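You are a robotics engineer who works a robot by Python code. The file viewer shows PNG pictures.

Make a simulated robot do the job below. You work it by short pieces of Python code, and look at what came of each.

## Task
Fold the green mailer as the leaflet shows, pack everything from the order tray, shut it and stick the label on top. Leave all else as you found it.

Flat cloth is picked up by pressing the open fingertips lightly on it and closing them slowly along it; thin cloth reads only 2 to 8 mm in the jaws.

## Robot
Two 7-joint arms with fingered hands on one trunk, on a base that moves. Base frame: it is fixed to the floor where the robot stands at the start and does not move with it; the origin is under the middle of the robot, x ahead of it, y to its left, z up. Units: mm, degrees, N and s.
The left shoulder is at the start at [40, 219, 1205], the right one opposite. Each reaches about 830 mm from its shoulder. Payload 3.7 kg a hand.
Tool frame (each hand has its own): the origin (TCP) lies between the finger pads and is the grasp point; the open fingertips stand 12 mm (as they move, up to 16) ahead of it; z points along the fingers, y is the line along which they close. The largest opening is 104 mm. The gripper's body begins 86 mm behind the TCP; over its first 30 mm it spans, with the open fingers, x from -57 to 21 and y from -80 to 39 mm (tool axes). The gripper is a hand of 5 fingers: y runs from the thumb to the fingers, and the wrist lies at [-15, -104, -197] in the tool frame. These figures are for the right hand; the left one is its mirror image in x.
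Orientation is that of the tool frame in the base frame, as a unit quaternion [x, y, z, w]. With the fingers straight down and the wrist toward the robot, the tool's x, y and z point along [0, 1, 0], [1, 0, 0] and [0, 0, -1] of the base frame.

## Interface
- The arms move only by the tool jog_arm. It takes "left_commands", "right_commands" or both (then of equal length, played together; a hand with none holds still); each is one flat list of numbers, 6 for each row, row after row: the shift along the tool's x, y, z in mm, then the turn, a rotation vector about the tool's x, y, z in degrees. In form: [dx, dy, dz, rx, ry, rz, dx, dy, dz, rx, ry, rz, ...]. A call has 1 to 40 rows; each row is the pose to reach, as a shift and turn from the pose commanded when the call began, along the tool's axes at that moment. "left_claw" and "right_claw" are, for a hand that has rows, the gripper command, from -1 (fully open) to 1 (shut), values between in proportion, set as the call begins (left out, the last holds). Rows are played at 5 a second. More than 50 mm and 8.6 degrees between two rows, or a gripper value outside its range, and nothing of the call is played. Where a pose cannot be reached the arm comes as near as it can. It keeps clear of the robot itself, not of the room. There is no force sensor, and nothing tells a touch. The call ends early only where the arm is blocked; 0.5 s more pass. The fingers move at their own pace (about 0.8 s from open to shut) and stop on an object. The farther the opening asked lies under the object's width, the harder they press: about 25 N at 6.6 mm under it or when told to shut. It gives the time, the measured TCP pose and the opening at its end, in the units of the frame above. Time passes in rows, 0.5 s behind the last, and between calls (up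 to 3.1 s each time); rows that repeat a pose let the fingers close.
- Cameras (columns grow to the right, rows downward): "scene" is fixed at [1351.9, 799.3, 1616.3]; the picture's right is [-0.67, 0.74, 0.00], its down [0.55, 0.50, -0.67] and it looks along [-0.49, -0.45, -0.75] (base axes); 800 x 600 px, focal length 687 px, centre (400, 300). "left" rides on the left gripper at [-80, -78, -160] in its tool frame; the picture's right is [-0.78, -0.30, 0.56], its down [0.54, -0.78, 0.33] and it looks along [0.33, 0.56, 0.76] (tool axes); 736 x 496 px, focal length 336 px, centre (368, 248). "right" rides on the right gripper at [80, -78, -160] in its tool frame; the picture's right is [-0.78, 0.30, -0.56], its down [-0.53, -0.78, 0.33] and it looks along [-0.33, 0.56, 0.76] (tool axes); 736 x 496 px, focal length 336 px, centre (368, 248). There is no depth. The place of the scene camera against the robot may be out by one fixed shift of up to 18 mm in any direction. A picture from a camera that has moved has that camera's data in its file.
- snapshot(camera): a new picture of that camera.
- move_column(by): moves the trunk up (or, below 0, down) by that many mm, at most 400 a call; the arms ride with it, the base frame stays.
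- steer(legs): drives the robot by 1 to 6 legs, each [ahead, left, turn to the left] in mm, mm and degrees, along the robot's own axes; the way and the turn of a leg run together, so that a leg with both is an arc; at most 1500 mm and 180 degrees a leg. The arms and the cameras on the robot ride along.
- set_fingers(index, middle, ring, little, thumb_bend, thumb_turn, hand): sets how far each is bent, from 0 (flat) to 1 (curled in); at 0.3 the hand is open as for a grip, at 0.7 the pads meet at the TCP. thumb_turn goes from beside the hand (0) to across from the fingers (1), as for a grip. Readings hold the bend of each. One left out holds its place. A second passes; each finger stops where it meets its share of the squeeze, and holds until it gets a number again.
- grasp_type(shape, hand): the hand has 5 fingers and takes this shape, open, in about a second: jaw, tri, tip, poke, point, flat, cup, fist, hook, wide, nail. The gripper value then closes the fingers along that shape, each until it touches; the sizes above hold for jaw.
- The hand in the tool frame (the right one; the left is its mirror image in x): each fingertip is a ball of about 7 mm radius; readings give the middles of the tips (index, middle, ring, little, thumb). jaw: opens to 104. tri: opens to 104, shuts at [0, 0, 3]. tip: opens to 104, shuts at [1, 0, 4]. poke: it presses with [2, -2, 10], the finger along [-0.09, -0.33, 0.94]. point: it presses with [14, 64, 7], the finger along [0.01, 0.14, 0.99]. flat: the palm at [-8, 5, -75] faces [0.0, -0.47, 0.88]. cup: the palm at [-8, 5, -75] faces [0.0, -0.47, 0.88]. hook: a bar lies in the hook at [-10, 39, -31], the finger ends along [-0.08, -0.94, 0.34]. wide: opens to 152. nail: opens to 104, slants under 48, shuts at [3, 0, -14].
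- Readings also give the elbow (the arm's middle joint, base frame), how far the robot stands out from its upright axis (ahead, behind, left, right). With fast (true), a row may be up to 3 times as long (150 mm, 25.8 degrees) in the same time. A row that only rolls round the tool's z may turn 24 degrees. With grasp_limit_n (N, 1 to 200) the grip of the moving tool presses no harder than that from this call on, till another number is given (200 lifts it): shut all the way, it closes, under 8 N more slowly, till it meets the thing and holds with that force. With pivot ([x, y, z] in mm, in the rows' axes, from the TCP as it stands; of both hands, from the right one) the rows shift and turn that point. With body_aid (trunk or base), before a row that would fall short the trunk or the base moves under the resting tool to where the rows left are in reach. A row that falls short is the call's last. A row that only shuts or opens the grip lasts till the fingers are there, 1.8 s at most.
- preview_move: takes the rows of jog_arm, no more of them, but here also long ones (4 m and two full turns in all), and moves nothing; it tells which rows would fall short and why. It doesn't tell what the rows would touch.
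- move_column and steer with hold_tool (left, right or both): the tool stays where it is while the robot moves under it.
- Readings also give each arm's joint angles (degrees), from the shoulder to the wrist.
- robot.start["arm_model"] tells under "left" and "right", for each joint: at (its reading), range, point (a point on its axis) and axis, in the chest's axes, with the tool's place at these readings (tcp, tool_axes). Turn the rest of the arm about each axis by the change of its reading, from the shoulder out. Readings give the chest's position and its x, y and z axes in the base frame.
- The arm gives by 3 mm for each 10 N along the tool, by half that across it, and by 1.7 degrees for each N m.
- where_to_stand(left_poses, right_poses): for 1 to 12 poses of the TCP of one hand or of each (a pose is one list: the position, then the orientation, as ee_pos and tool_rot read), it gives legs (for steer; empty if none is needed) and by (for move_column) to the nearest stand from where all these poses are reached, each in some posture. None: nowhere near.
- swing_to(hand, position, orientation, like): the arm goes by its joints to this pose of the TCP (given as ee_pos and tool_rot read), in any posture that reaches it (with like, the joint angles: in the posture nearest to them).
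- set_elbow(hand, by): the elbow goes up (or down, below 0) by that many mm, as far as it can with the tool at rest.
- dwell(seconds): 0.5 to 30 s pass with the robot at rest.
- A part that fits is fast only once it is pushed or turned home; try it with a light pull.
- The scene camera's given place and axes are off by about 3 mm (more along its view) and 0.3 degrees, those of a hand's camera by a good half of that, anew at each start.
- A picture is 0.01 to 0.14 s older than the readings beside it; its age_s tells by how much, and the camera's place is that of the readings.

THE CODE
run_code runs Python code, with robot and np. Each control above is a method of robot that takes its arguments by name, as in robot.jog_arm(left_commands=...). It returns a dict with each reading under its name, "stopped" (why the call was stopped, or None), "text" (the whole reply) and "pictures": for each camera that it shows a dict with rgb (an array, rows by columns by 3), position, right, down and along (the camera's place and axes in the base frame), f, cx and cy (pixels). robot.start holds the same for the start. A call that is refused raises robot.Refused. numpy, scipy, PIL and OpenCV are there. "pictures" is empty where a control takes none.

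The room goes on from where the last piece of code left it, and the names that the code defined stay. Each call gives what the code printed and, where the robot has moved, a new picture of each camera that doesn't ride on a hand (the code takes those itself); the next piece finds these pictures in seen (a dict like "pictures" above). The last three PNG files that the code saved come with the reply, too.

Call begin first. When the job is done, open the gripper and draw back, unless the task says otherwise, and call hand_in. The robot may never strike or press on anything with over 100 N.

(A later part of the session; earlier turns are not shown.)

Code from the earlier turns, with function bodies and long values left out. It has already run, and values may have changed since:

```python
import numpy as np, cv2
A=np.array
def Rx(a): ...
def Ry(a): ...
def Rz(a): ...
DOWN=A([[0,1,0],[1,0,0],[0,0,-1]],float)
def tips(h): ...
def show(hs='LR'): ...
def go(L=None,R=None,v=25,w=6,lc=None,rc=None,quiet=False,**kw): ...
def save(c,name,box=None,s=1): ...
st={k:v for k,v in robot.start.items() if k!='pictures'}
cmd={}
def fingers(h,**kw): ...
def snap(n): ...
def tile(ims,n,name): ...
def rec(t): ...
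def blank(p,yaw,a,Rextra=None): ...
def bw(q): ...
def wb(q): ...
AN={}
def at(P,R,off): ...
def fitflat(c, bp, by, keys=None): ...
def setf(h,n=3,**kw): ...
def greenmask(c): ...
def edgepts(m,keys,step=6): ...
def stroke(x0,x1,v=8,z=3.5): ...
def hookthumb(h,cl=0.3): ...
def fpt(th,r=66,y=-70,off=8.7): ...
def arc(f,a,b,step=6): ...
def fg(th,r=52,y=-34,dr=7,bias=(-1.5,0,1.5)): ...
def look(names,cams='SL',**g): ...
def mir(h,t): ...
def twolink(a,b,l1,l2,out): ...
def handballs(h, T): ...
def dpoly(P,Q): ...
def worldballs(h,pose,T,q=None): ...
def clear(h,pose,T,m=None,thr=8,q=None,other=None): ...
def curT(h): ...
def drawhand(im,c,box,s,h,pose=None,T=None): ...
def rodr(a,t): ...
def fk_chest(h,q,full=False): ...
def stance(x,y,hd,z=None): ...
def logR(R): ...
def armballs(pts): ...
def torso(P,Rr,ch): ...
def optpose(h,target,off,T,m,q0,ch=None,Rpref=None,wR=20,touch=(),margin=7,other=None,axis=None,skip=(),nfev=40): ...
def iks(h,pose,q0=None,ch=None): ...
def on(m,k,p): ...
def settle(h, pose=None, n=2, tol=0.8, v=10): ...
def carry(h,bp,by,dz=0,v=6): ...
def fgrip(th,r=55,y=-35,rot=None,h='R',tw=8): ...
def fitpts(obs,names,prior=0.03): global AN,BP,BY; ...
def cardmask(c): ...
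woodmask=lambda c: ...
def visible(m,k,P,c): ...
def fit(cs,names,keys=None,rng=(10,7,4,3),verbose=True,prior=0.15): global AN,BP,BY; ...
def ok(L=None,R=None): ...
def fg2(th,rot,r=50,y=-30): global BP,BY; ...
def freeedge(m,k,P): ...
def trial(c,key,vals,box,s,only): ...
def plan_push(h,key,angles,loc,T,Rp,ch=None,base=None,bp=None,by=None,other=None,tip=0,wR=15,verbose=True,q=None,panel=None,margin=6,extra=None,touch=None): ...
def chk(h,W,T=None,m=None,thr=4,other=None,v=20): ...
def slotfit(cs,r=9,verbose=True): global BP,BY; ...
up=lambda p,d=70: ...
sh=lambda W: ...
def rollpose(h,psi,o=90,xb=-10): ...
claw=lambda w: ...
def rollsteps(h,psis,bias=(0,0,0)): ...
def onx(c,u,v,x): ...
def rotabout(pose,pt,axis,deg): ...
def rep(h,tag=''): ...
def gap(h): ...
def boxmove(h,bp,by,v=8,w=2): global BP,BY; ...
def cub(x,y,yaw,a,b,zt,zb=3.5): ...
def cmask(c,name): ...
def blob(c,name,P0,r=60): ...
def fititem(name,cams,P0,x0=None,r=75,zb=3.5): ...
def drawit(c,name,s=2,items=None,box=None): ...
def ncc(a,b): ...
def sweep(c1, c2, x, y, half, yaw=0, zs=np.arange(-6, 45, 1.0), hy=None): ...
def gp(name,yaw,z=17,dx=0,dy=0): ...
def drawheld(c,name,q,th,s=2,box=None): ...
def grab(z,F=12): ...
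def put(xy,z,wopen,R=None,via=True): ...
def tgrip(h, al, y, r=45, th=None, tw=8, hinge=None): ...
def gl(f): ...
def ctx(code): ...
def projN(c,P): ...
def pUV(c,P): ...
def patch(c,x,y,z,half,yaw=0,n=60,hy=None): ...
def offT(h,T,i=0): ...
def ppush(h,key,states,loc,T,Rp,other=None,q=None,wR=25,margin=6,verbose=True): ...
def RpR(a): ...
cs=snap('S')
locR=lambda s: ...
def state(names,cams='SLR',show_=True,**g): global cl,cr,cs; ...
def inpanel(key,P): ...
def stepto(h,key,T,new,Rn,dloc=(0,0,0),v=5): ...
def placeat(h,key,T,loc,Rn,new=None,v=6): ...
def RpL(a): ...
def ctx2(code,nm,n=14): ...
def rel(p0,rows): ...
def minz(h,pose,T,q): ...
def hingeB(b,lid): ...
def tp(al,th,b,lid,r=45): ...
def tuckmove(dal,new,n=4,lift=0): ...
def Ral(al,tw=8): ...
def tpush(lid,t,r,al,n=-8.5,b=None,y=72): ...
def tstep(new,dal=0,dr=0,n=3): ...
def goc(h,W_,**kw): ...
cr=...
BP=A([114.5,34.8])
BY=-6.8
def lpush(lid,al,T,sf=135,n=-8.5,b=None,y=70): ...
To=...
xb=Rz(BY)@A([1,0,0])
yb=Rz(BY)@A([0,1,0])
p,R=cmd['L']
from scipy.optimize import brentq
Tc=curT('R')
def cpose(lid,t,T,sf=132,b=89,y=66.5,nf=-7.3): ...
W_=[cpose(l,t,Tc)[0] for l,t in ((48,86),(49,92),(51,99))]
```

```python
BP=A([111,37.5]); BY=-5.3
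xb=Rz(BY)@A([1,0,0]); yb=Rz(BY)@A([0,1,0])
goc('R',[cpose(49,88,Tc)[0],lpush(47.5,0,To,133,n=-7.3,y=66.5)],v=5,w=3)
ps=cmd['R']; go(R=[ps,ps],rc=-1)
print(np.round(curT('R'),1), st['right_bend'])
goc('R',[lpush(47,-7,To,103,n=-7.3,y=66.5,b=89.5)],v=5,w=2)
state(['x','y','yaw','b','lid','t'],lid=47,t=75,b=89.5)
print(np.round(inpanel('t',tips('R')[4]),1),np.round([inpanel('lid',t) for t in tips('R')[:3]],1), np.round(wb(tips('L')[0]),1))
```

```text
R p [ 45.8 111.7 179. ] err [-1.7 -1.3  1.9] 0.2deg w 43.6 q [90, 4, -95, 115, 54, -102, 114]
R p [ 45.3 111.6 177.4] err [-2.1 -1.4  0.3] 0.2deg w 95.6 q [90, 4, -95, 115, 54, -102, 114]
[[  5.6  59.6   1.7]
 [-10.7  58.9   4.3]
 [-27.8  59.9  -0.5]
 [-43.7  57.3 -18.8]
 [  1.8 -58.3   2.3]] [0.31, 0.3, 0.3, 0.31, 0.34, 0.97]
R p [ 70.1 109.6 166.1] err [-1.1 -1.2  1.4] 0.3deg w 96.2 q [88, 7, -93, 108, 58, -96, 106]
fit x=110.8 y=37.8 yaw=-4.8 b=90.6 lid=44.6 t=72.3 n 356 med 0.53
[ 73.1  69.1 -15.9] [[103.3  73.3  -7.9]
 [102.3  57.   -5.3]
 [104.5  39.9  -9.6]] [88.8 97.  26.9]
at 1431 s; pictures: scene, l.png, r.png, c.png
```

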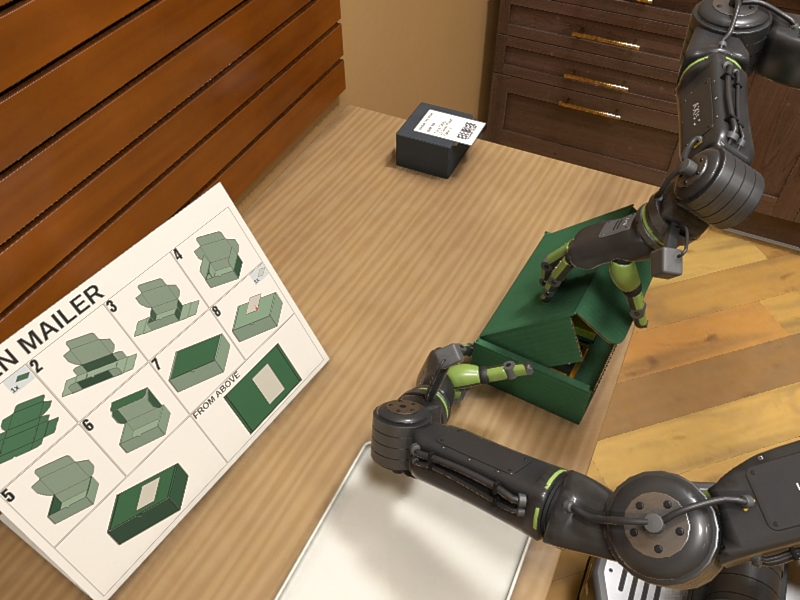

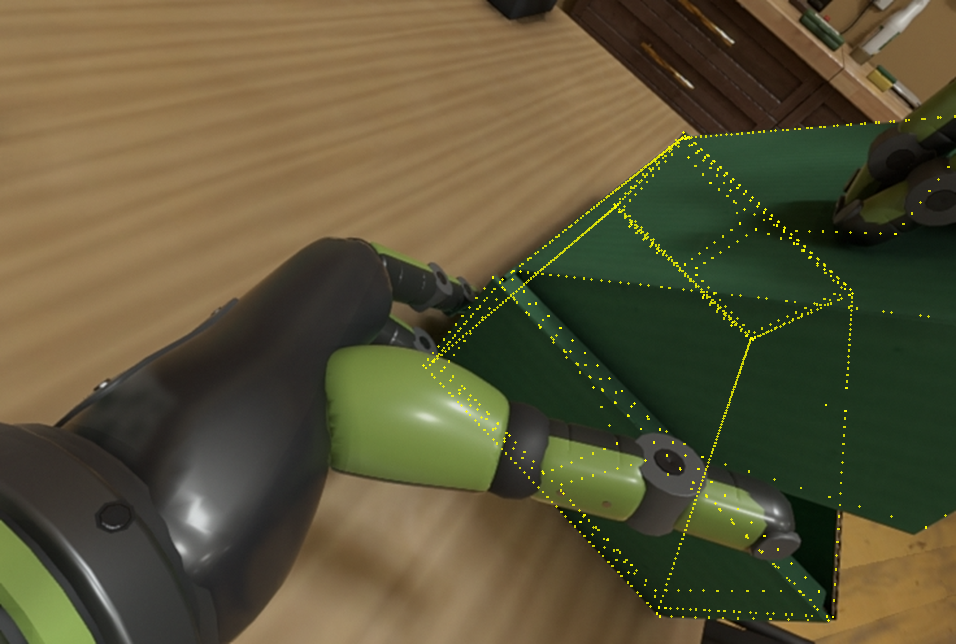

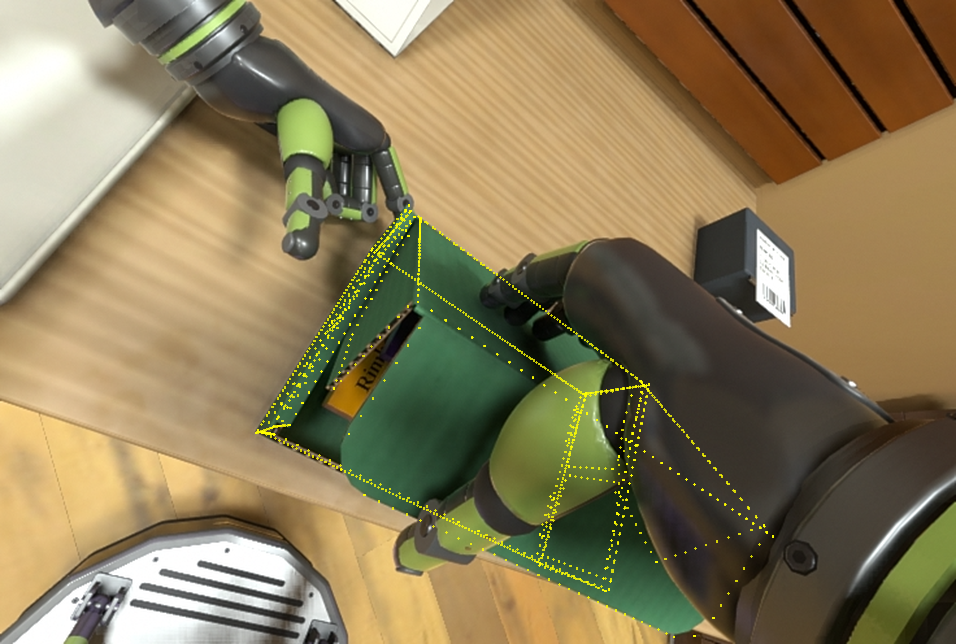

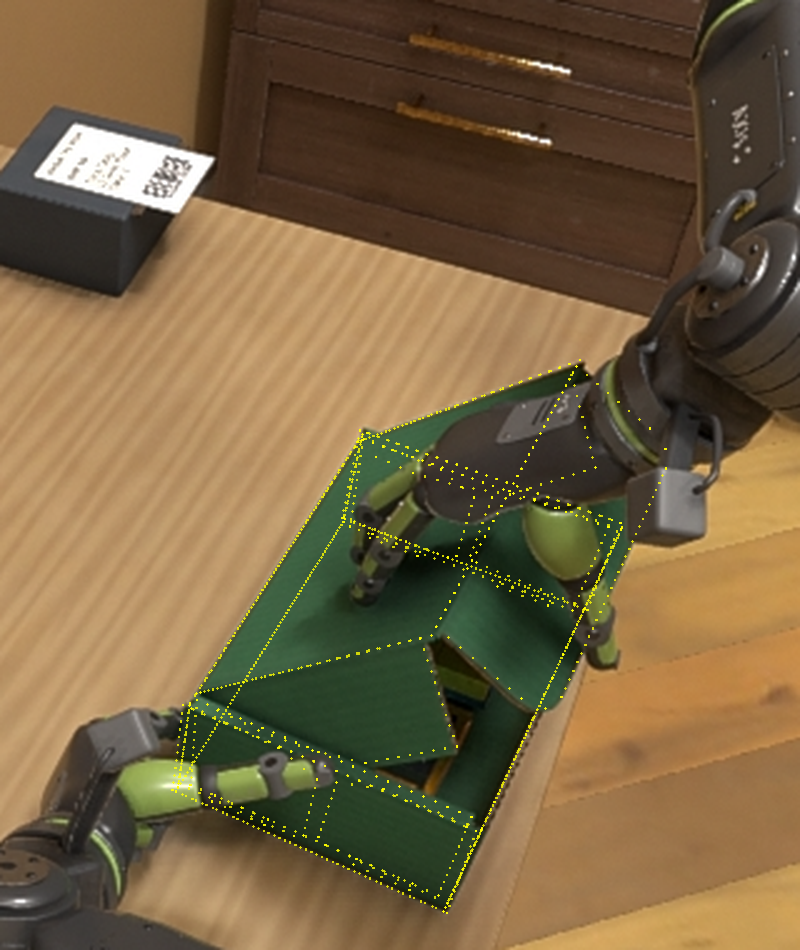

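```python
xb=Rz(BY)@A([1,0,0]); yb=Rz(BY)@A([0,1,0])
def cg(lid,t,r,sf=103,b=89.5,y=68,nt=-7.8,nf=-7.3):
    m_=blank(BP,BY,{**AN,'lid':lid,'t':t,'b':b})
    F=on(m_,'lid',[sf,y,nf]); Th=on(m_,'t',[r,y,nt]); d=Rz(-BY)@(F-Th)
    al=np.degrees(np.arctan2(d[2],d[0])); D=np.linalg.norm(d)
    return at((F+Th)/2,Rz(BY)@Ry(-al)@DOWN,A([-2.5,0,3.5])),D-15,al
sched=[(45.5,74,65,-16),(45.5,74,56,-14),(45.5,74,48,-12),(46,74,43,-8),(47,80,42,-7.8),(48,86,41.5,-7.8),(49,92,41,-7.8)]
for l,t,r_,nt in sched:
    ps,w_,al=cg(l,t,r_,nt=nt); print(l,t,round(w_,1),round(al,1))
print(ok(R=[cg(l,t,r_,nt=nt)[0] for l,t,r_,nt in sched]+[cg(l,107,39)[0] for l in (53,60,69)])[:200])
for l,t,r_,nt in sched:
    ps,w_,al=cg(l,t,r_,nt=nt); go(R=[ps],rc=claw(w_),v=8,w=4,quiet=True)
print(np.round(curT('R'),1), st['right_bend'])
state(['x','y','yaw','b','lid','t'],lid=49,t=90,b=89.5)
print(np.round(inpanel('t',tips('R')[4]),1),np.round([inpanel('lid',t) for t in tips('R')[:3]],1), np.round(wb(tips('L')[0]),1))
```

```text
45.5 74 96.5 -9.1
45.5 74 88.2 -11.3
45.5 74 80.9 -13.5
46 74 74.5 -13.3
47 80 71.1 -10.2
48 86 68.1 -7.1
49 92 64.8 -4.0
every row is in reach right fingertips at the last pose, as now bent (base frame): [[783.0, 537.0, 935.0], [766.0, 533.0, 933.0], [750.0, 530.0, 937.0], [733.0, 536.0, 954.0], [753.0, 646.0, 895.0]]
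[[  5.7  42.2   4. ]
 [-11.   42.8   3.9]
 [-26.8  39.8   0.1]
 [-41.7  40.6 -12.5]
 [ -0.4 -40.9   3.4]] [0.43, 0.42, 0.46, 0.46, 0.42, 0.99]
fit x=112.1 y=37.4 yaw=-4.8 b=91.6 lid=44.9 t=88.2 n 455 med 0.44
[47.1 70.7 -5.4] [[102.2  76.9  -5.4]
 [101.8  60.2  -5.8]
 [106.5  44.4  -6.9]] [87.5 98.7 28.2]
at 1438 s; pictures: scene, l.png, r.png, c.png
```

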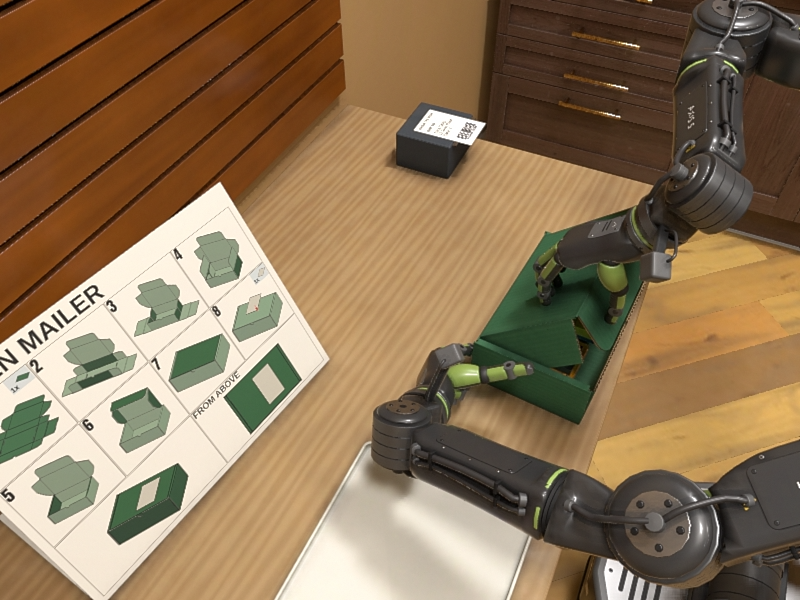

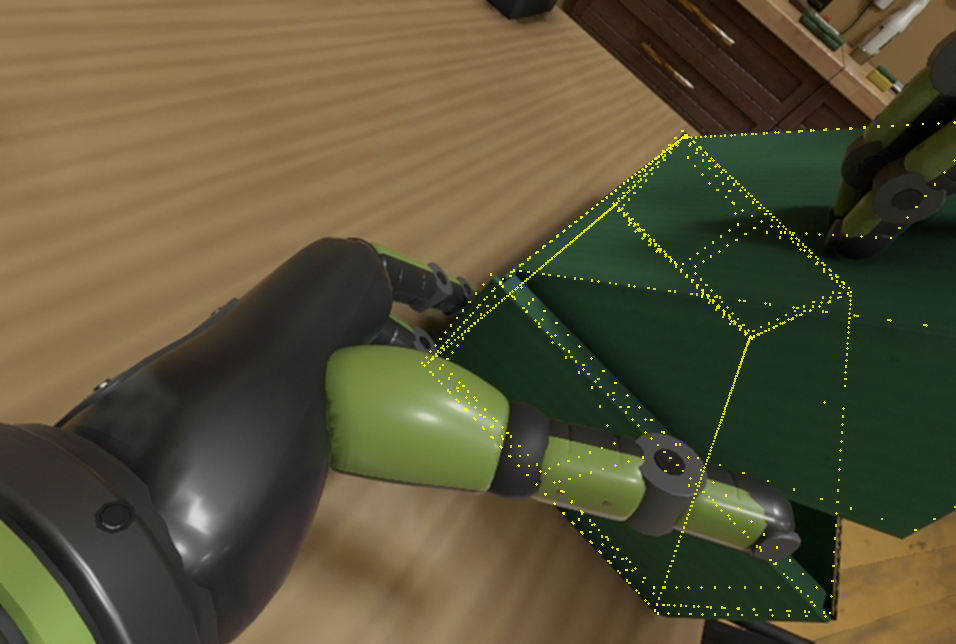

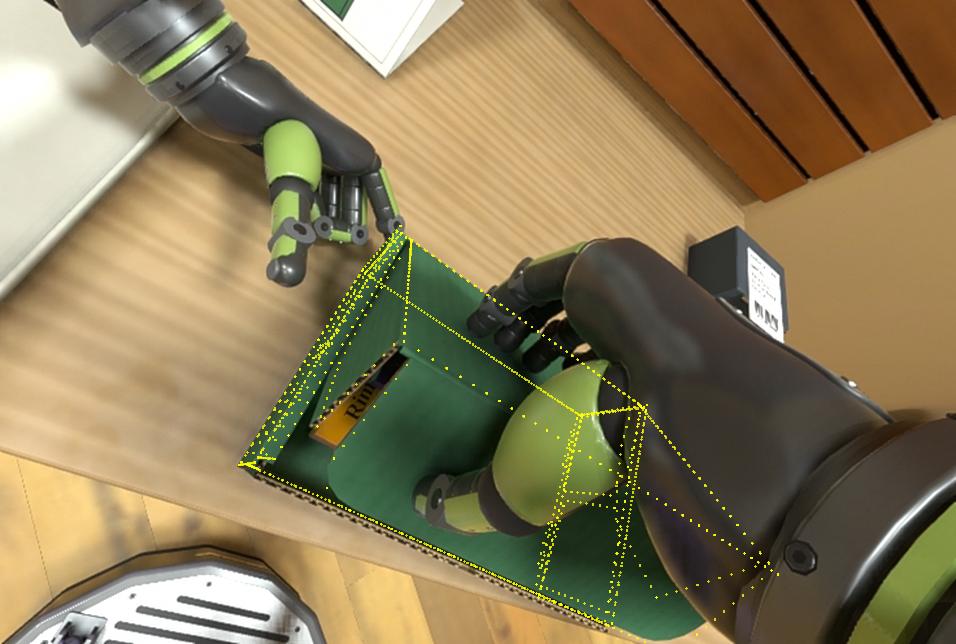

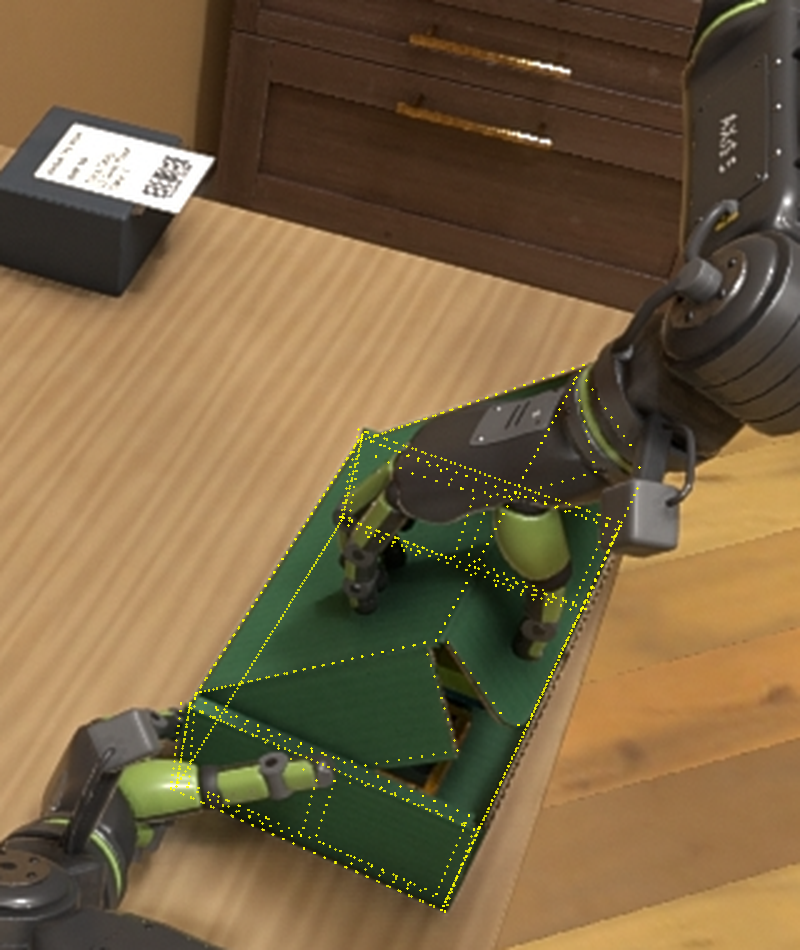

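```python
BP=A([111.3,37.6]); BY=-4.8
for l,t,r_ in ((49,95,43),(51,101,42),(53,107,41),(58,107,41)):
    ps,w_,al=cg(l,t,r_,nt=-5.5,nf=-5.7); go(R=[ps],rc=claw(w_),v=4,w=2,quiet=True); print(round(w_,1),round(al,1),st['right_width'])
print(np.round(curT('R'),1), st['right_bend'])
state(['x','y','yaw','b','lid','t','f'],lid=58,t=104,b=89.5)
print(np.round(inpanel('t',tips('R')[4]),1),np.round([inpanel('lid',t) for t in tips('R')[:3]],1), np.round(wb(tips('L')[0]),1))
m_=blank(BP,BY,AN); print('tuck tip',np.round(wb(on(m_,'t',[72,0,0])),1),'wall top',np.round(wb(m_['f'][3]),1))
save(cr,'r.png',(130,130,560,496),3.5)
```

```text
61.5 -1.7 66.8
57.5 1.9 61.3
53.5 5.3 58.4
53.5 10.3 55.7
[[  5.9  35.2   4. ]
 [-10.8  35.9   4.2]
 [-26.7  31.4   0. ]
 [-42.6  34.4 -12. ]
 [ -0.5 -35.2   3.1]] [0.48, 0.47, 0.51, 0.51, 0.49, 1.0]
fit x=110.5 y=37.5 yaw=-5.0 b=89.7 lid=56.0 t=107.8 f=89.0 n 372 med 0.5
[43.5 68.4 -8.4] [[104.3  75.2  -5. ]
 [103.6  58.5  -5.5]
 [109.7  42.6  -5.3]] [88.9 99.  28.1]
tuck tip [-71.3   0.  100.2] wall top [-82.4  10.   79. ]
at 1442 s; pictures: scene, l.png, c.png, r.png
```

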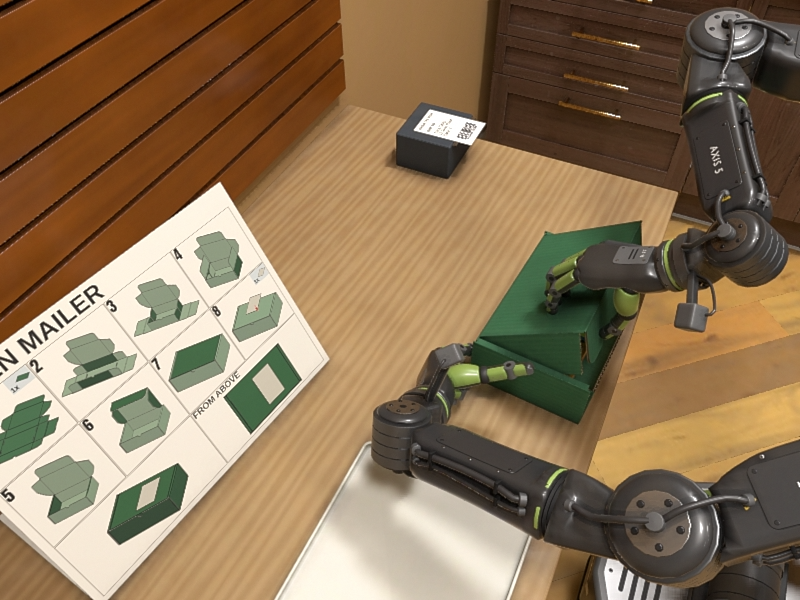

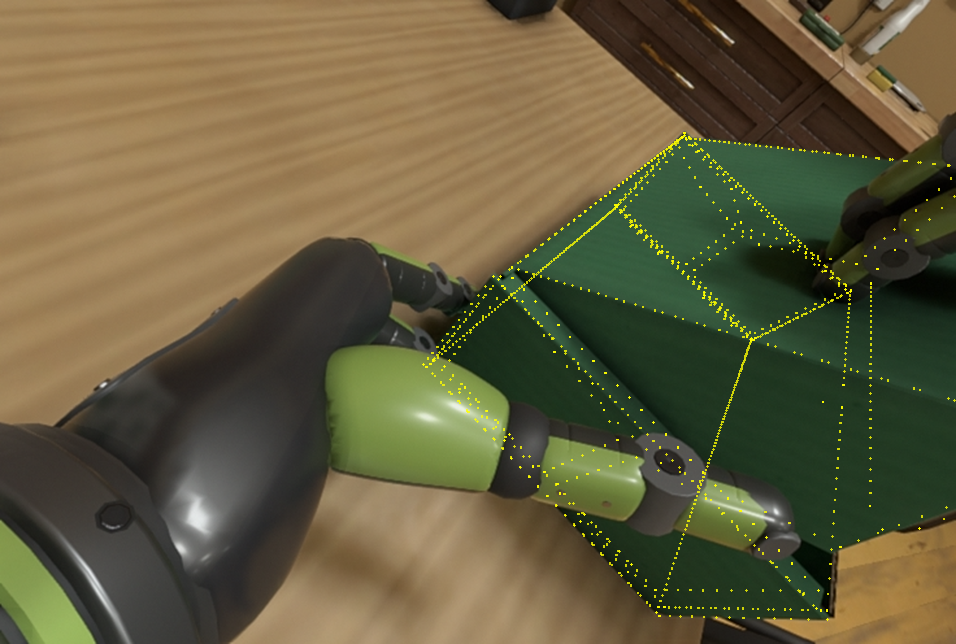

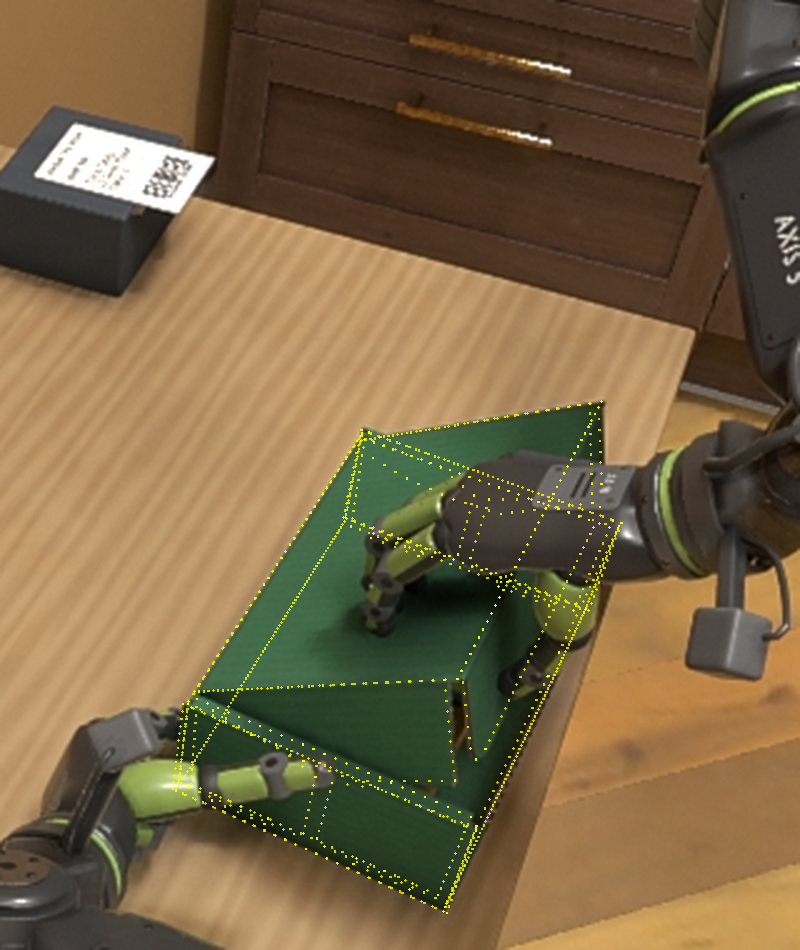

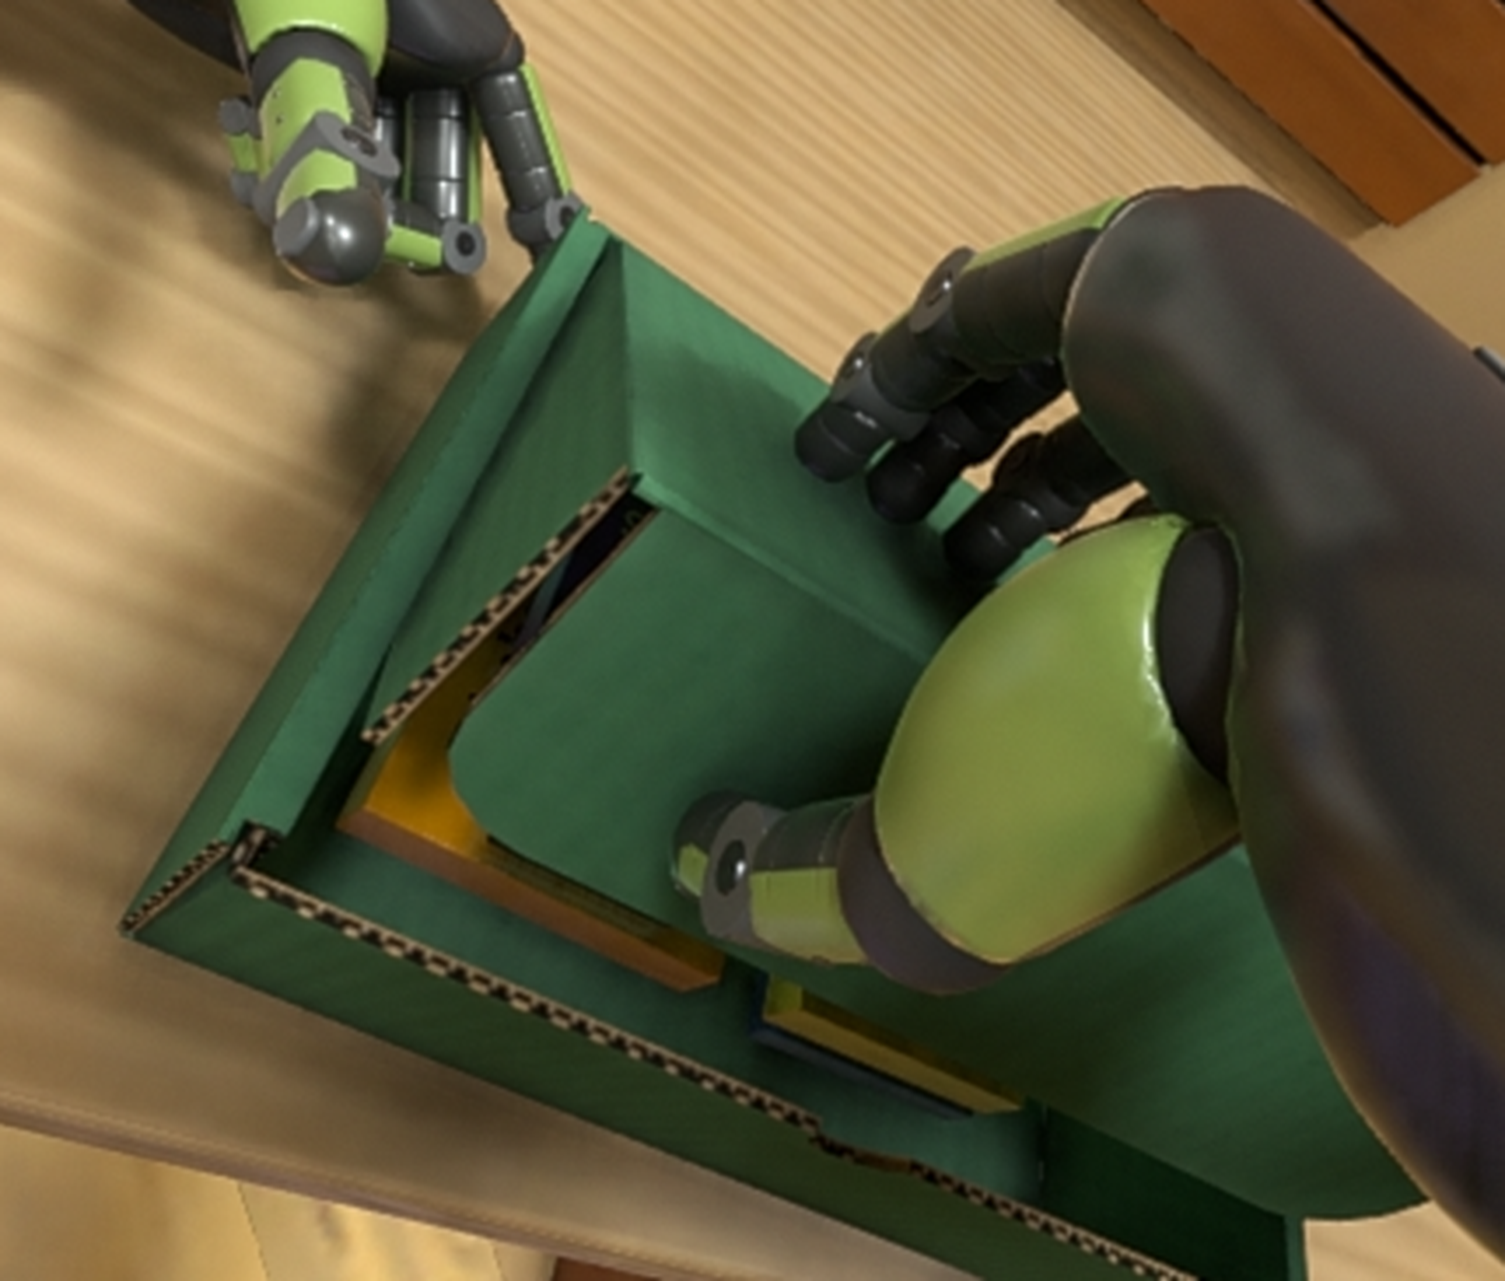

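```python
W_=[cg(l,107,41,nt=-5.5,nf=-5.7)[0] for l in (62,66,70.5)]
goc('R',W_,v=4,w=2)
state(['x','y','yaw','b','lid','t'],lid=68.5,t=106)
print(np.round(inpanel('t',tips('R')[4]),1),np.round([inpanel('lid',t) for t in tips('R')[:3]],1), np.round(wb(tips('R')[4]),1))
m_=blank(BP,BY,AN); print('tuck tip',np.round(wb(on(m_,'t',[72,0,0])),1))
save(cr,'r.png',(130,130,560,496),3.5)
```

```text
R p [ 69.3 111.2 112.8] err [-1.4 -0.5  3.3] 0.3deg w 54.0 q [81, -2, -113, 114, 23, -109, 124]
fit x=109.7 y=36.8 yaw=-5.0 b=89.1 lid=69.8 t=105.9 n 383 med 0.38
[39.9 69.9 -5.9] [[104.4  76.5  -6.8]
 [104.3  59.7  -7.9]
 [109.5  43.7  -6.5]] [-76.6  69.9  97.4]
tuck tip [-73.6   0.   64.9]
at 1444 s; pictures: scene, l.png, c.png, r.png
```

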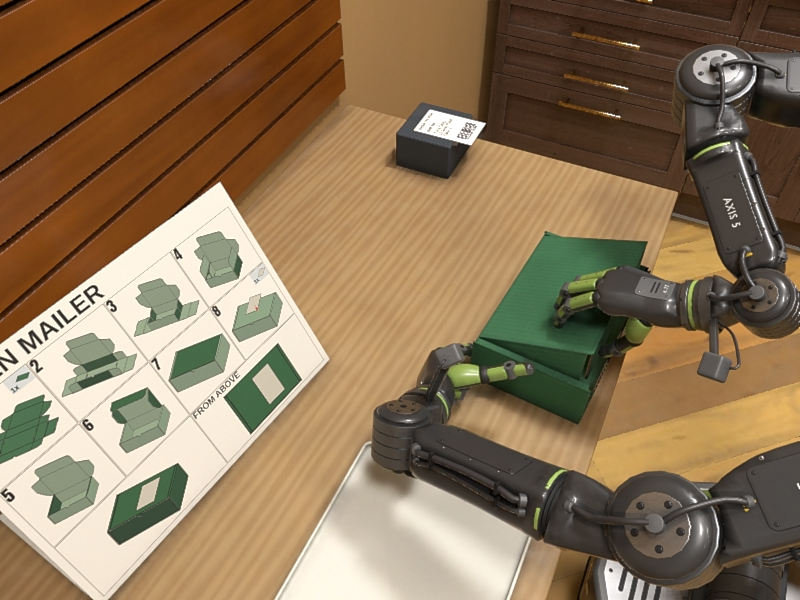

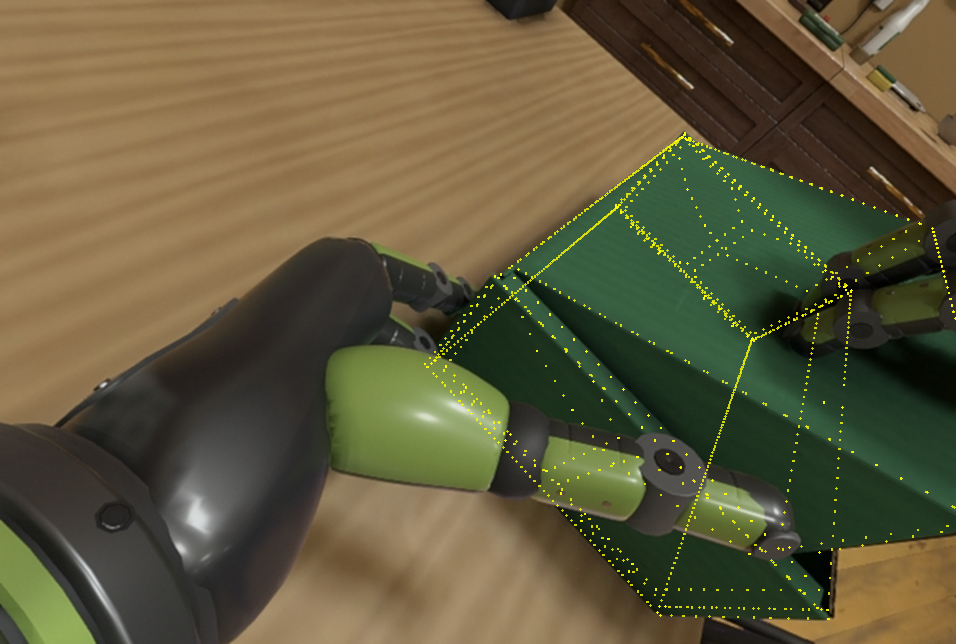

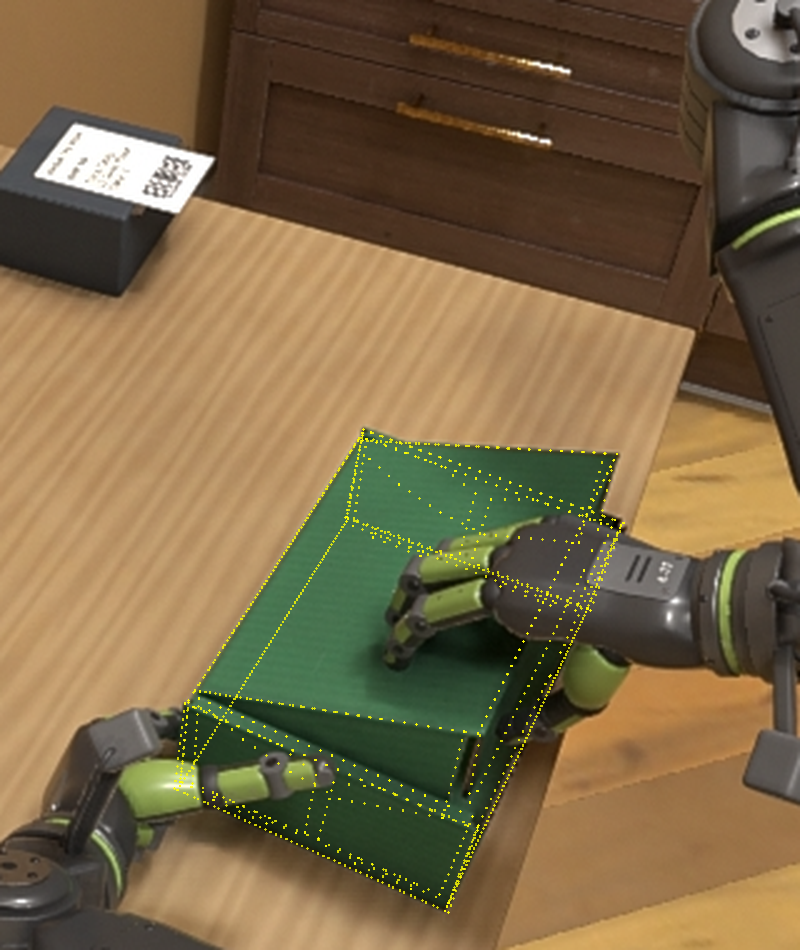

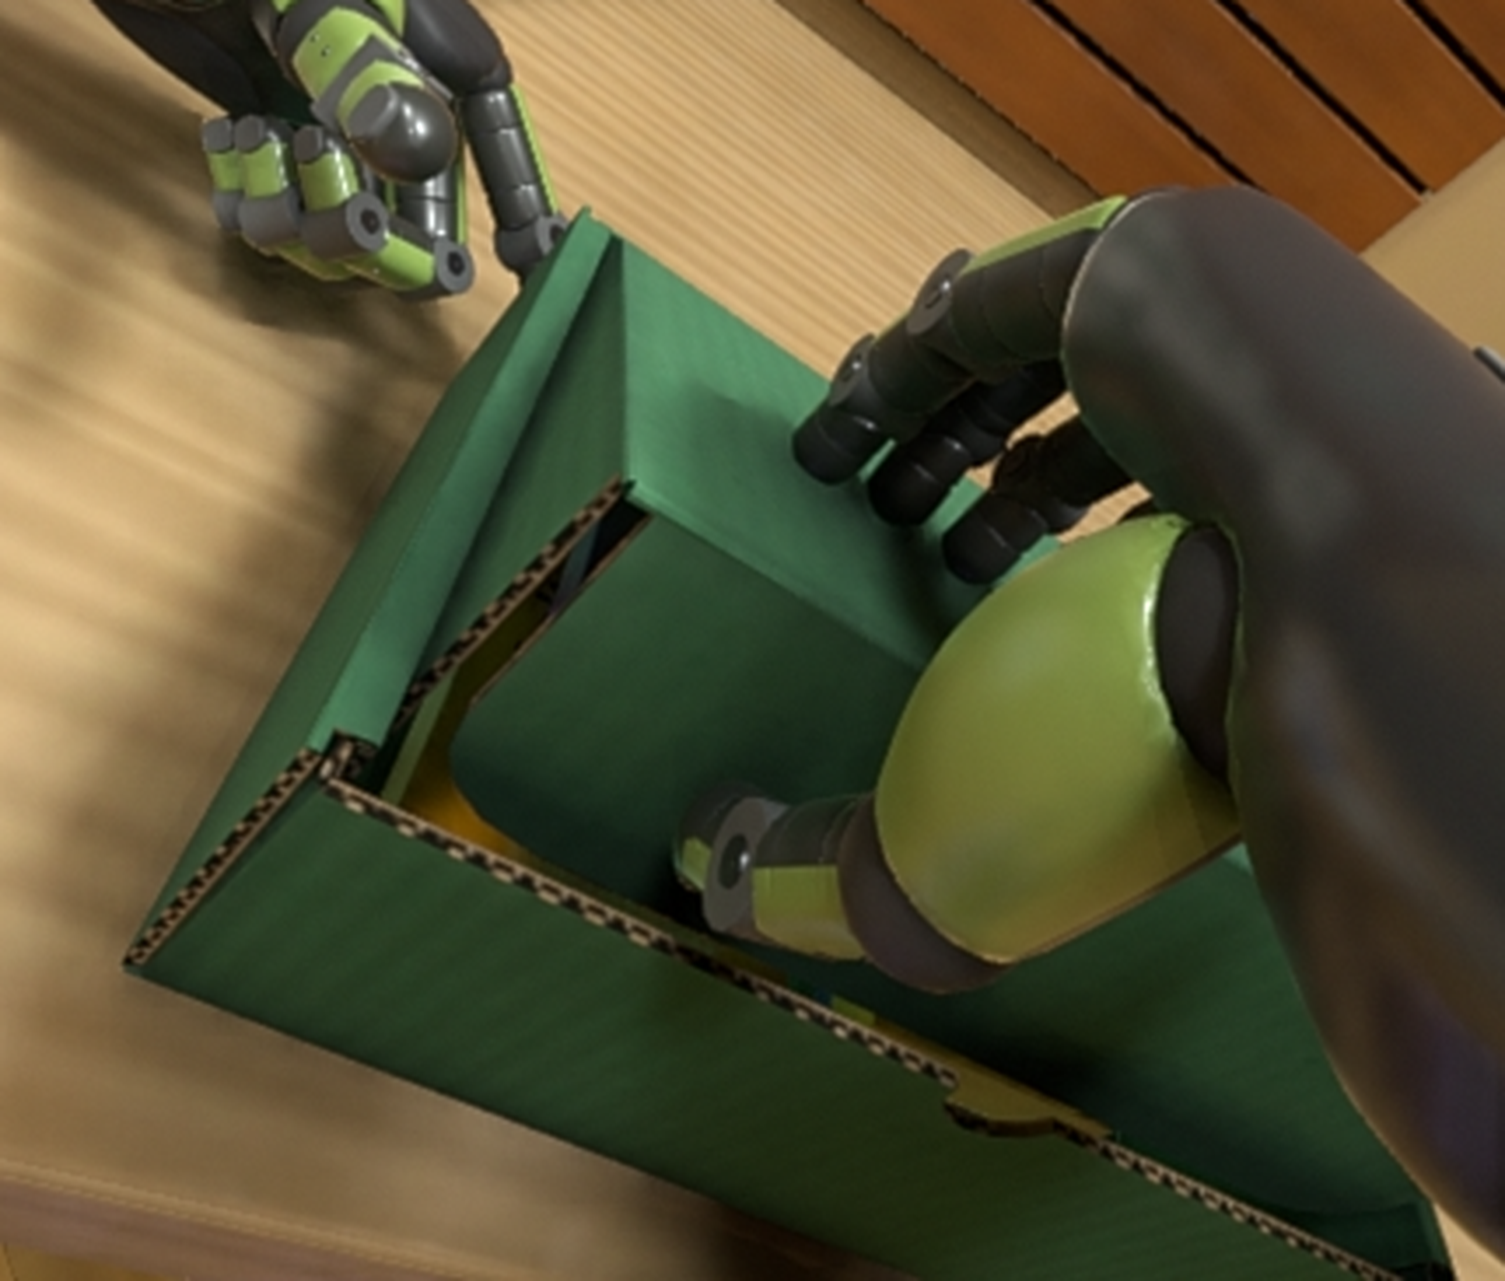

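```python
import inspect
show()
cs=snap('S');cl=snap('L');cr=snap('R')
save(cs,'c.png');save(cl,'l.png');save(cr,'r.png')
```

```text
L p [169.5 169.6  32.8] err [-0.8  1.3  0.2] 0.2deg w 133.4 q [52, 28, -60, 44, 123, -74, -22]
R p [ 69.3 111.2 112.8] err [-1.4 -0.5  3.3] 0.3deg w 54.0 q [81, -2, -113, 114, 23, -109, 124]
at 1444 s; pictures: c.png, l.png, r.png
```

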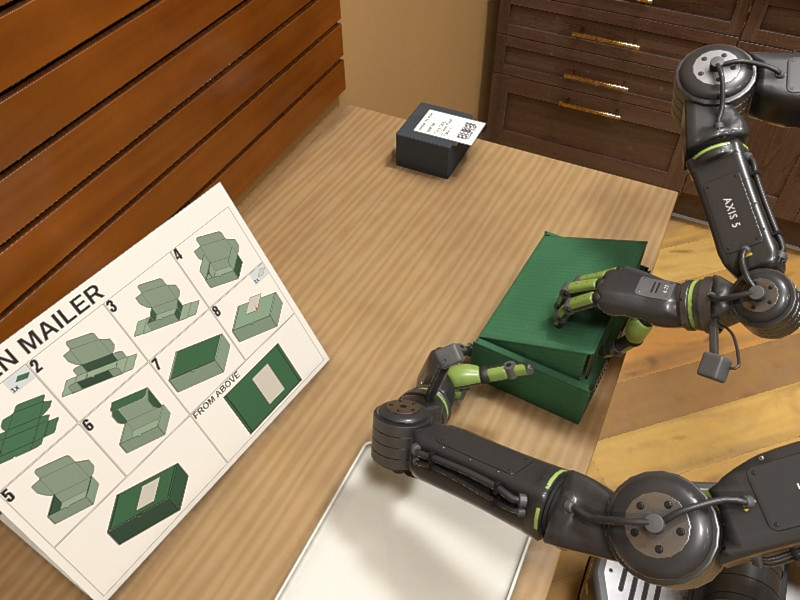

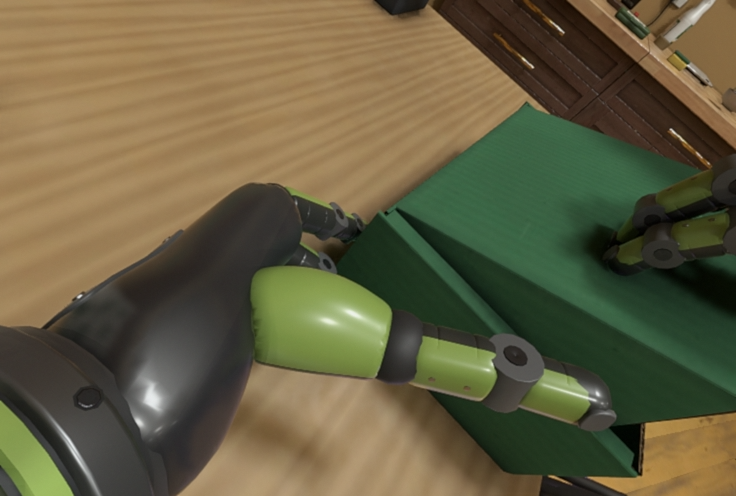

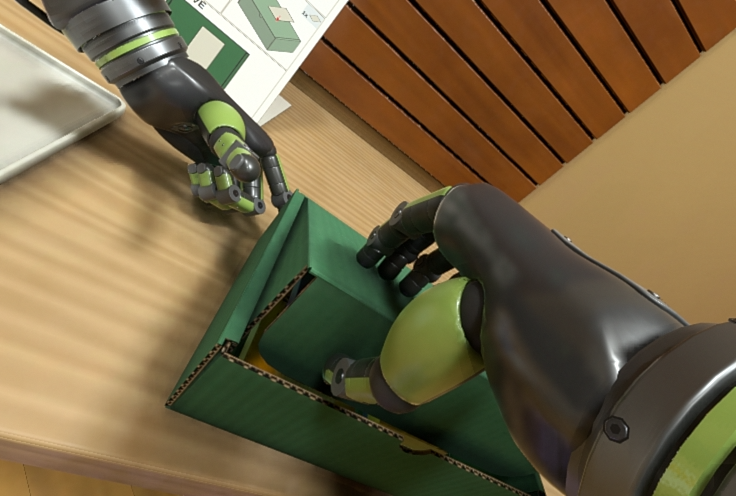

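```python
print(BP,BY,AN)
for h in 'LR':
    print(h,[np.round(wb(p),1).tolist() for p in tips(h)])
print(np.round(curT('R'),1))
print('To',np.round(To,1))
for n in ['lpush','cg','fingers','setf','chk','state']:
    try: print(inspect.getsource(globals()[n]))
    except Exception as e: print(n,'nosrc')
print({k:(v if k not in('text',) else '') for k,v in st.items()})
```

```text
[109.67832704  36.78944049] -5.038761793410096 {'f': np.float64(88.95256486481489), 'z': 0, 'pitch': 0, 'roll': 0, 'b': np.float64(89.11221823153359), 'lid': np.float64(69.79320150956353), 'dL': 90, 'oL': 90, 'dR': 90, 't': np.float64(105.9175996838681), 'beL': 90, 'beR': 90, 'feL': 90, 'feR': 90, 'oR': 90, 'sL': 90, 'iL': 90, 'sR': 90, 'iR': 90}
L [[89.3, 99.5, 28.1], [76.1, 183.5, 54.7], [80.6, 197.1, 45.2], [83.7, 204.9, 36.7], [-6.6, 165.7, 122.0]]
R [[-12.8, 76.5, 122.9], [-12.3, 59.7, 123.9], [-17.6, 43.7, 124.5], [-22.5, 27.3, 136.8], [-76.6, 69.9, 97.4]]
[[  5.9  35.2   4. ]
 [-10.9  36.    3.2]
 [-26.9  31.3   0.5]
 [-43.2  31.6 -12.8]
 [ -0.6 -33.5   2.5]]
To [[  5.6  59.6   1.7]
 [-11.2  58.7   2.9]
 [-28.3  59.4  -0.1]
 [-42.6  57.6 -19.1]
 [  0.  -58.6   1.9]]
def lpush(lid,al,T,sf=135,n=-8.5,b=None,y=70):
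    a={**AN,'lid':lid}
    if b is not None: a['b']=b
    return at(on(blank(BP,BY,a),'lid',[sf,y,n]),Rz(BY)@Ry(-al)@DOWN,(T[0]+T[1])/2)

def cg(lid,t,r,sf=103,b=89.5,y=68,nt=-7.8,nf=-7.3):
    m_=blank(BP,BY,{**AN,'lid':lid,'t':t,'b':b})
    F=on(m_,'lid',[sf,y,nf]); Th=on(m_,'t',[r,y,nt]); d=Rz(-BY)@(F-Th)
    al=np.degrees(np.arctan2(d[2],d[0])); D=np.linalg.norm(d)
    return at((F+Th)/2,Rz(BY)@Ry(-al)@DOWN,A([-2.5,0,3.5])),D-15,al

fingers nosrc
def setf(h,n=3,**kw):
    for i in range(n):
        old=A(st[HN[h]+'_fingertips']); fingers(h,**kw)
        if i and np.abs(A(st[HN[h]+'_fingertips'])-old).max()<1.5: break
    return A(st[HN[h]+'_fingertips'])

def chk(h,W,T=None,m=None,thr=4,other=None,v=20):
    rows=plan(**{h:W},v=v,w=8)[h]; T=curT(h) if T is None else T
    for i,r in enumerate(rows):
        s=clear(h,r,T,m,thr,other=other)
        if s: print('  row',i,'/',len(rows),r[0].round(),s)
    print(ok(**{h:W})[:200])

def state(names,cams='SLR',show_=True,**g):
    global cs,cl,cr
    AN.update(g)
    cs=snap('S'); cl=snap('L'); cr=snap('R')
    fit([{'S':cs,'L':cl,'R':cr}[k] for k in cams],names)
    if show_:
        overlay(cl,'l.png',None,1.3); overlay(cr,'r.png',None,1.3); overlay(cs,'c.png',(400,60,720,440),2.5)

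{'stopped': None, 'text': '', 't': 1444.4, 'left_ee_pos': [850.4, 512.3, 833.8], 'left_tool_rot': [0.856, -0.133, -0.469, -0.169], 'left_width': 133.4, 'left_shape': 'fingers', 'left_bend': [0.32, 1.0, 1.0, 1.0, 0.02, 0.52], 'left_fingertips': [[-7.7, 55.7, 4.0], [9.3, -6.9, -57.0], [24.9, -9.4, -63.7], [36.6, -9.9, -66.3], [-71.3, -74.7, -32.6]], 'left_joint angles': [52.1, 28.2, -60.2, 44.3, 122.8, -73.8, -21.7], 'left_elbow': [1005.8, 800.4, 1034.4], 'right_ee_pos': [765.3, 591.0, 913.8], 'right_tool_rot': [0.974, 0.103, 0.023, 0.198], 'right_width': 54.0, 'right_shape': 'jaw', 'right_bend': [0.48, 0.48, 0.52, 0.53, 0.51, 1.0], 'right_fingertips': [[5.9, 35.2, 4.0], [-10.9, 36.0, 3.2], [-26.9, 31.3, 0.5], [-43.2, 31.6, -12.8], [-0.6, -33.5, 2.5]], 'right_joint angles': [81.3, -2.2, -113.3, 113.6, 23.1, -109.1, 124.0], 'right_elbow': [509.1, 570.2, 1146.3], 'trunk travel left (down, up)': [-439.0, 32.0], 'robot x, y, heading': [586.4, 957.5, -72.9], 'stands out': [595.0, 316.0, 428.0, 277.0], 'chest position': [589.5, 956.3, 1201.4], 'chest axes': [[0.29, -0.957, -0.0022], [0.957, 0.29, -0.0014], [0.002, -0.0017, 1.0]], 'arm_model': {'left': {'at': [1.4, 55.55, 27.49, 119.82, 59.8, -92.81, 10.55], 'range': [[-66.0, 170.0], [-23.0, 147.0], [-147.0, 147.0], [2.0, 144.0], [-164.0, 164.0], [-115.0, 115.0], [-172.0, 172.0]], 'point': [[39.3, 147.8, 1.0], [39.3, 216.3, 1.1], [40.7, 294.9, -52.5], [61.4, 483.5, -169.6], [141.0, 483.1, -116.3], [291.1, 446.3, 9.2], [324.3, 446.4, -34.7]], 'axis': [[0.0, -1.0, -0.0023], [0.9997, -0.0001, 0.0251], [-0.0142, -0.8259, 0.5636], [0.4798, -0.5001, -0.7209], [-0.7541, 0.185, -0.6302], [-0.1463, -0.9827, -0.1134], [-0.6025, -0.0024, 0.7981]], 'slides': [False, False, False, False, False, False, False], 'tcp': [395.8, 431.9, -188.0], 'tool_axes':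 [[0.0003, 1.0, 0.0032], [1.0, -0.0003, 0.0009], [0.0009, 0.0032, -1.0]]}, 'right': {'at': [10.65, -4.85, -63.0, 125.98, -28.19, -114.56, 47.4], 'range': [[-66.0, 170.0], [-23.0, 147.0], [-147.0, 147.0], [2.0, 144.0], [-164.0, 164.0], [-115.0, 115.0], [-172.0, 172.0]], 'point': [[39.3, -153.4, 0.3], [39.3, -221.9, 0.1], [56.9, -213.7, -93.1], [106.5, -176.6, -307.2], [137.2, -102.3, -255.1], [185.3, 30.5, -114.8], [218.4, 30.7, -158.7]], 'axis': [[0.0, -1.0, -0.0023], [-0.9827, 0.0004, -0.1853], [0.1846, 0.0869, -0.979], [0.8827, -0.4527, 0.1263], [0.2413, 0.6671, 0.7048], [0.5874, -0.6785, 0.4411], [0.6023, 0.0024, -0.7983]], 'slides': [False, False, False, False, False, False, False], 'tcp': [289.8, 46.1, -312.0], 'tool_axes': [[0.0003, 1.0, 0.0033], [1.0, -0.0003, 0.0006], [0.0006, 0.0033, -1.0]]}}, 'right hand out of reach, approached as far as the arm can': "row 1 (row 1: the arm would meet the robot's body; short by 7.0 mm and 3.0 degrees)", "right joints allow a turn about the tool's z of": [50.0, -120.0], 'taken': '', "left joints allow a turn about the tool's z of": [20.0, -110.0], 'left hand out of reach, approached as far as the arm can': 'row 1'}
at 1444 s; pictures: none, as the robot has not moved
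```

```python
fingers('R',thumb_bend=0.45)
show(); print([np.round(wb(p),1).tolist() for p in tips('R')])
fingers('R',thumb_bend=0.36)
show(); print([np.round(wb(p),1).tolist() for p in tips('R')])
state(['x','y','yaw','lid','t'] if False else ['lid','t'],t=101)
print(AN['lid'],AN['t'])
```

```text
L p [169.8 169.7  32.8] err [-0.5  1.4  0.2] 0.2deg w 133.4 q [52, 28, -60, 44, 123, -74, -22]
R p [ 69.3 111.6 109.8] err [-1.5 -0.1  0.3] 0.3deg w 63.8 q [81, -2, -113, 114, 23, -109, 124]
[[-12.6, 77.4, 119.9], [-12.3, 60.2, 120.7], [-17.3, 44.4, 120.8], [-22.4, 27.8, 133.7], [-85.8, 68.8, 91.8]]
L p [169.9 169.8  32.8] err [-0.4  1.5  0.2] 0.2deg w 133.4 q [52, 28, -60, 44, 123, -74, -22]
R p [ 69.3 111.7 109.9] err [-1.4 -0.   0.4] 0.4deg w 77.1 q [81, -2, -113, 114, 23, -109, 124]
[[-12.6, 77.5, 120.0], [-12.3, 60.3, 120.8], [-17.3, 44.5, 120.9], [-22.4, 27.9, 133.7], [-97.6, 67.1, 87.2]]
fit lid=70.6 t=101.3 n 401 med 0.58
70.64322859101529 101.31949624632314
at 1446 s; pictures: scene, l.png, r.png, c.png
```

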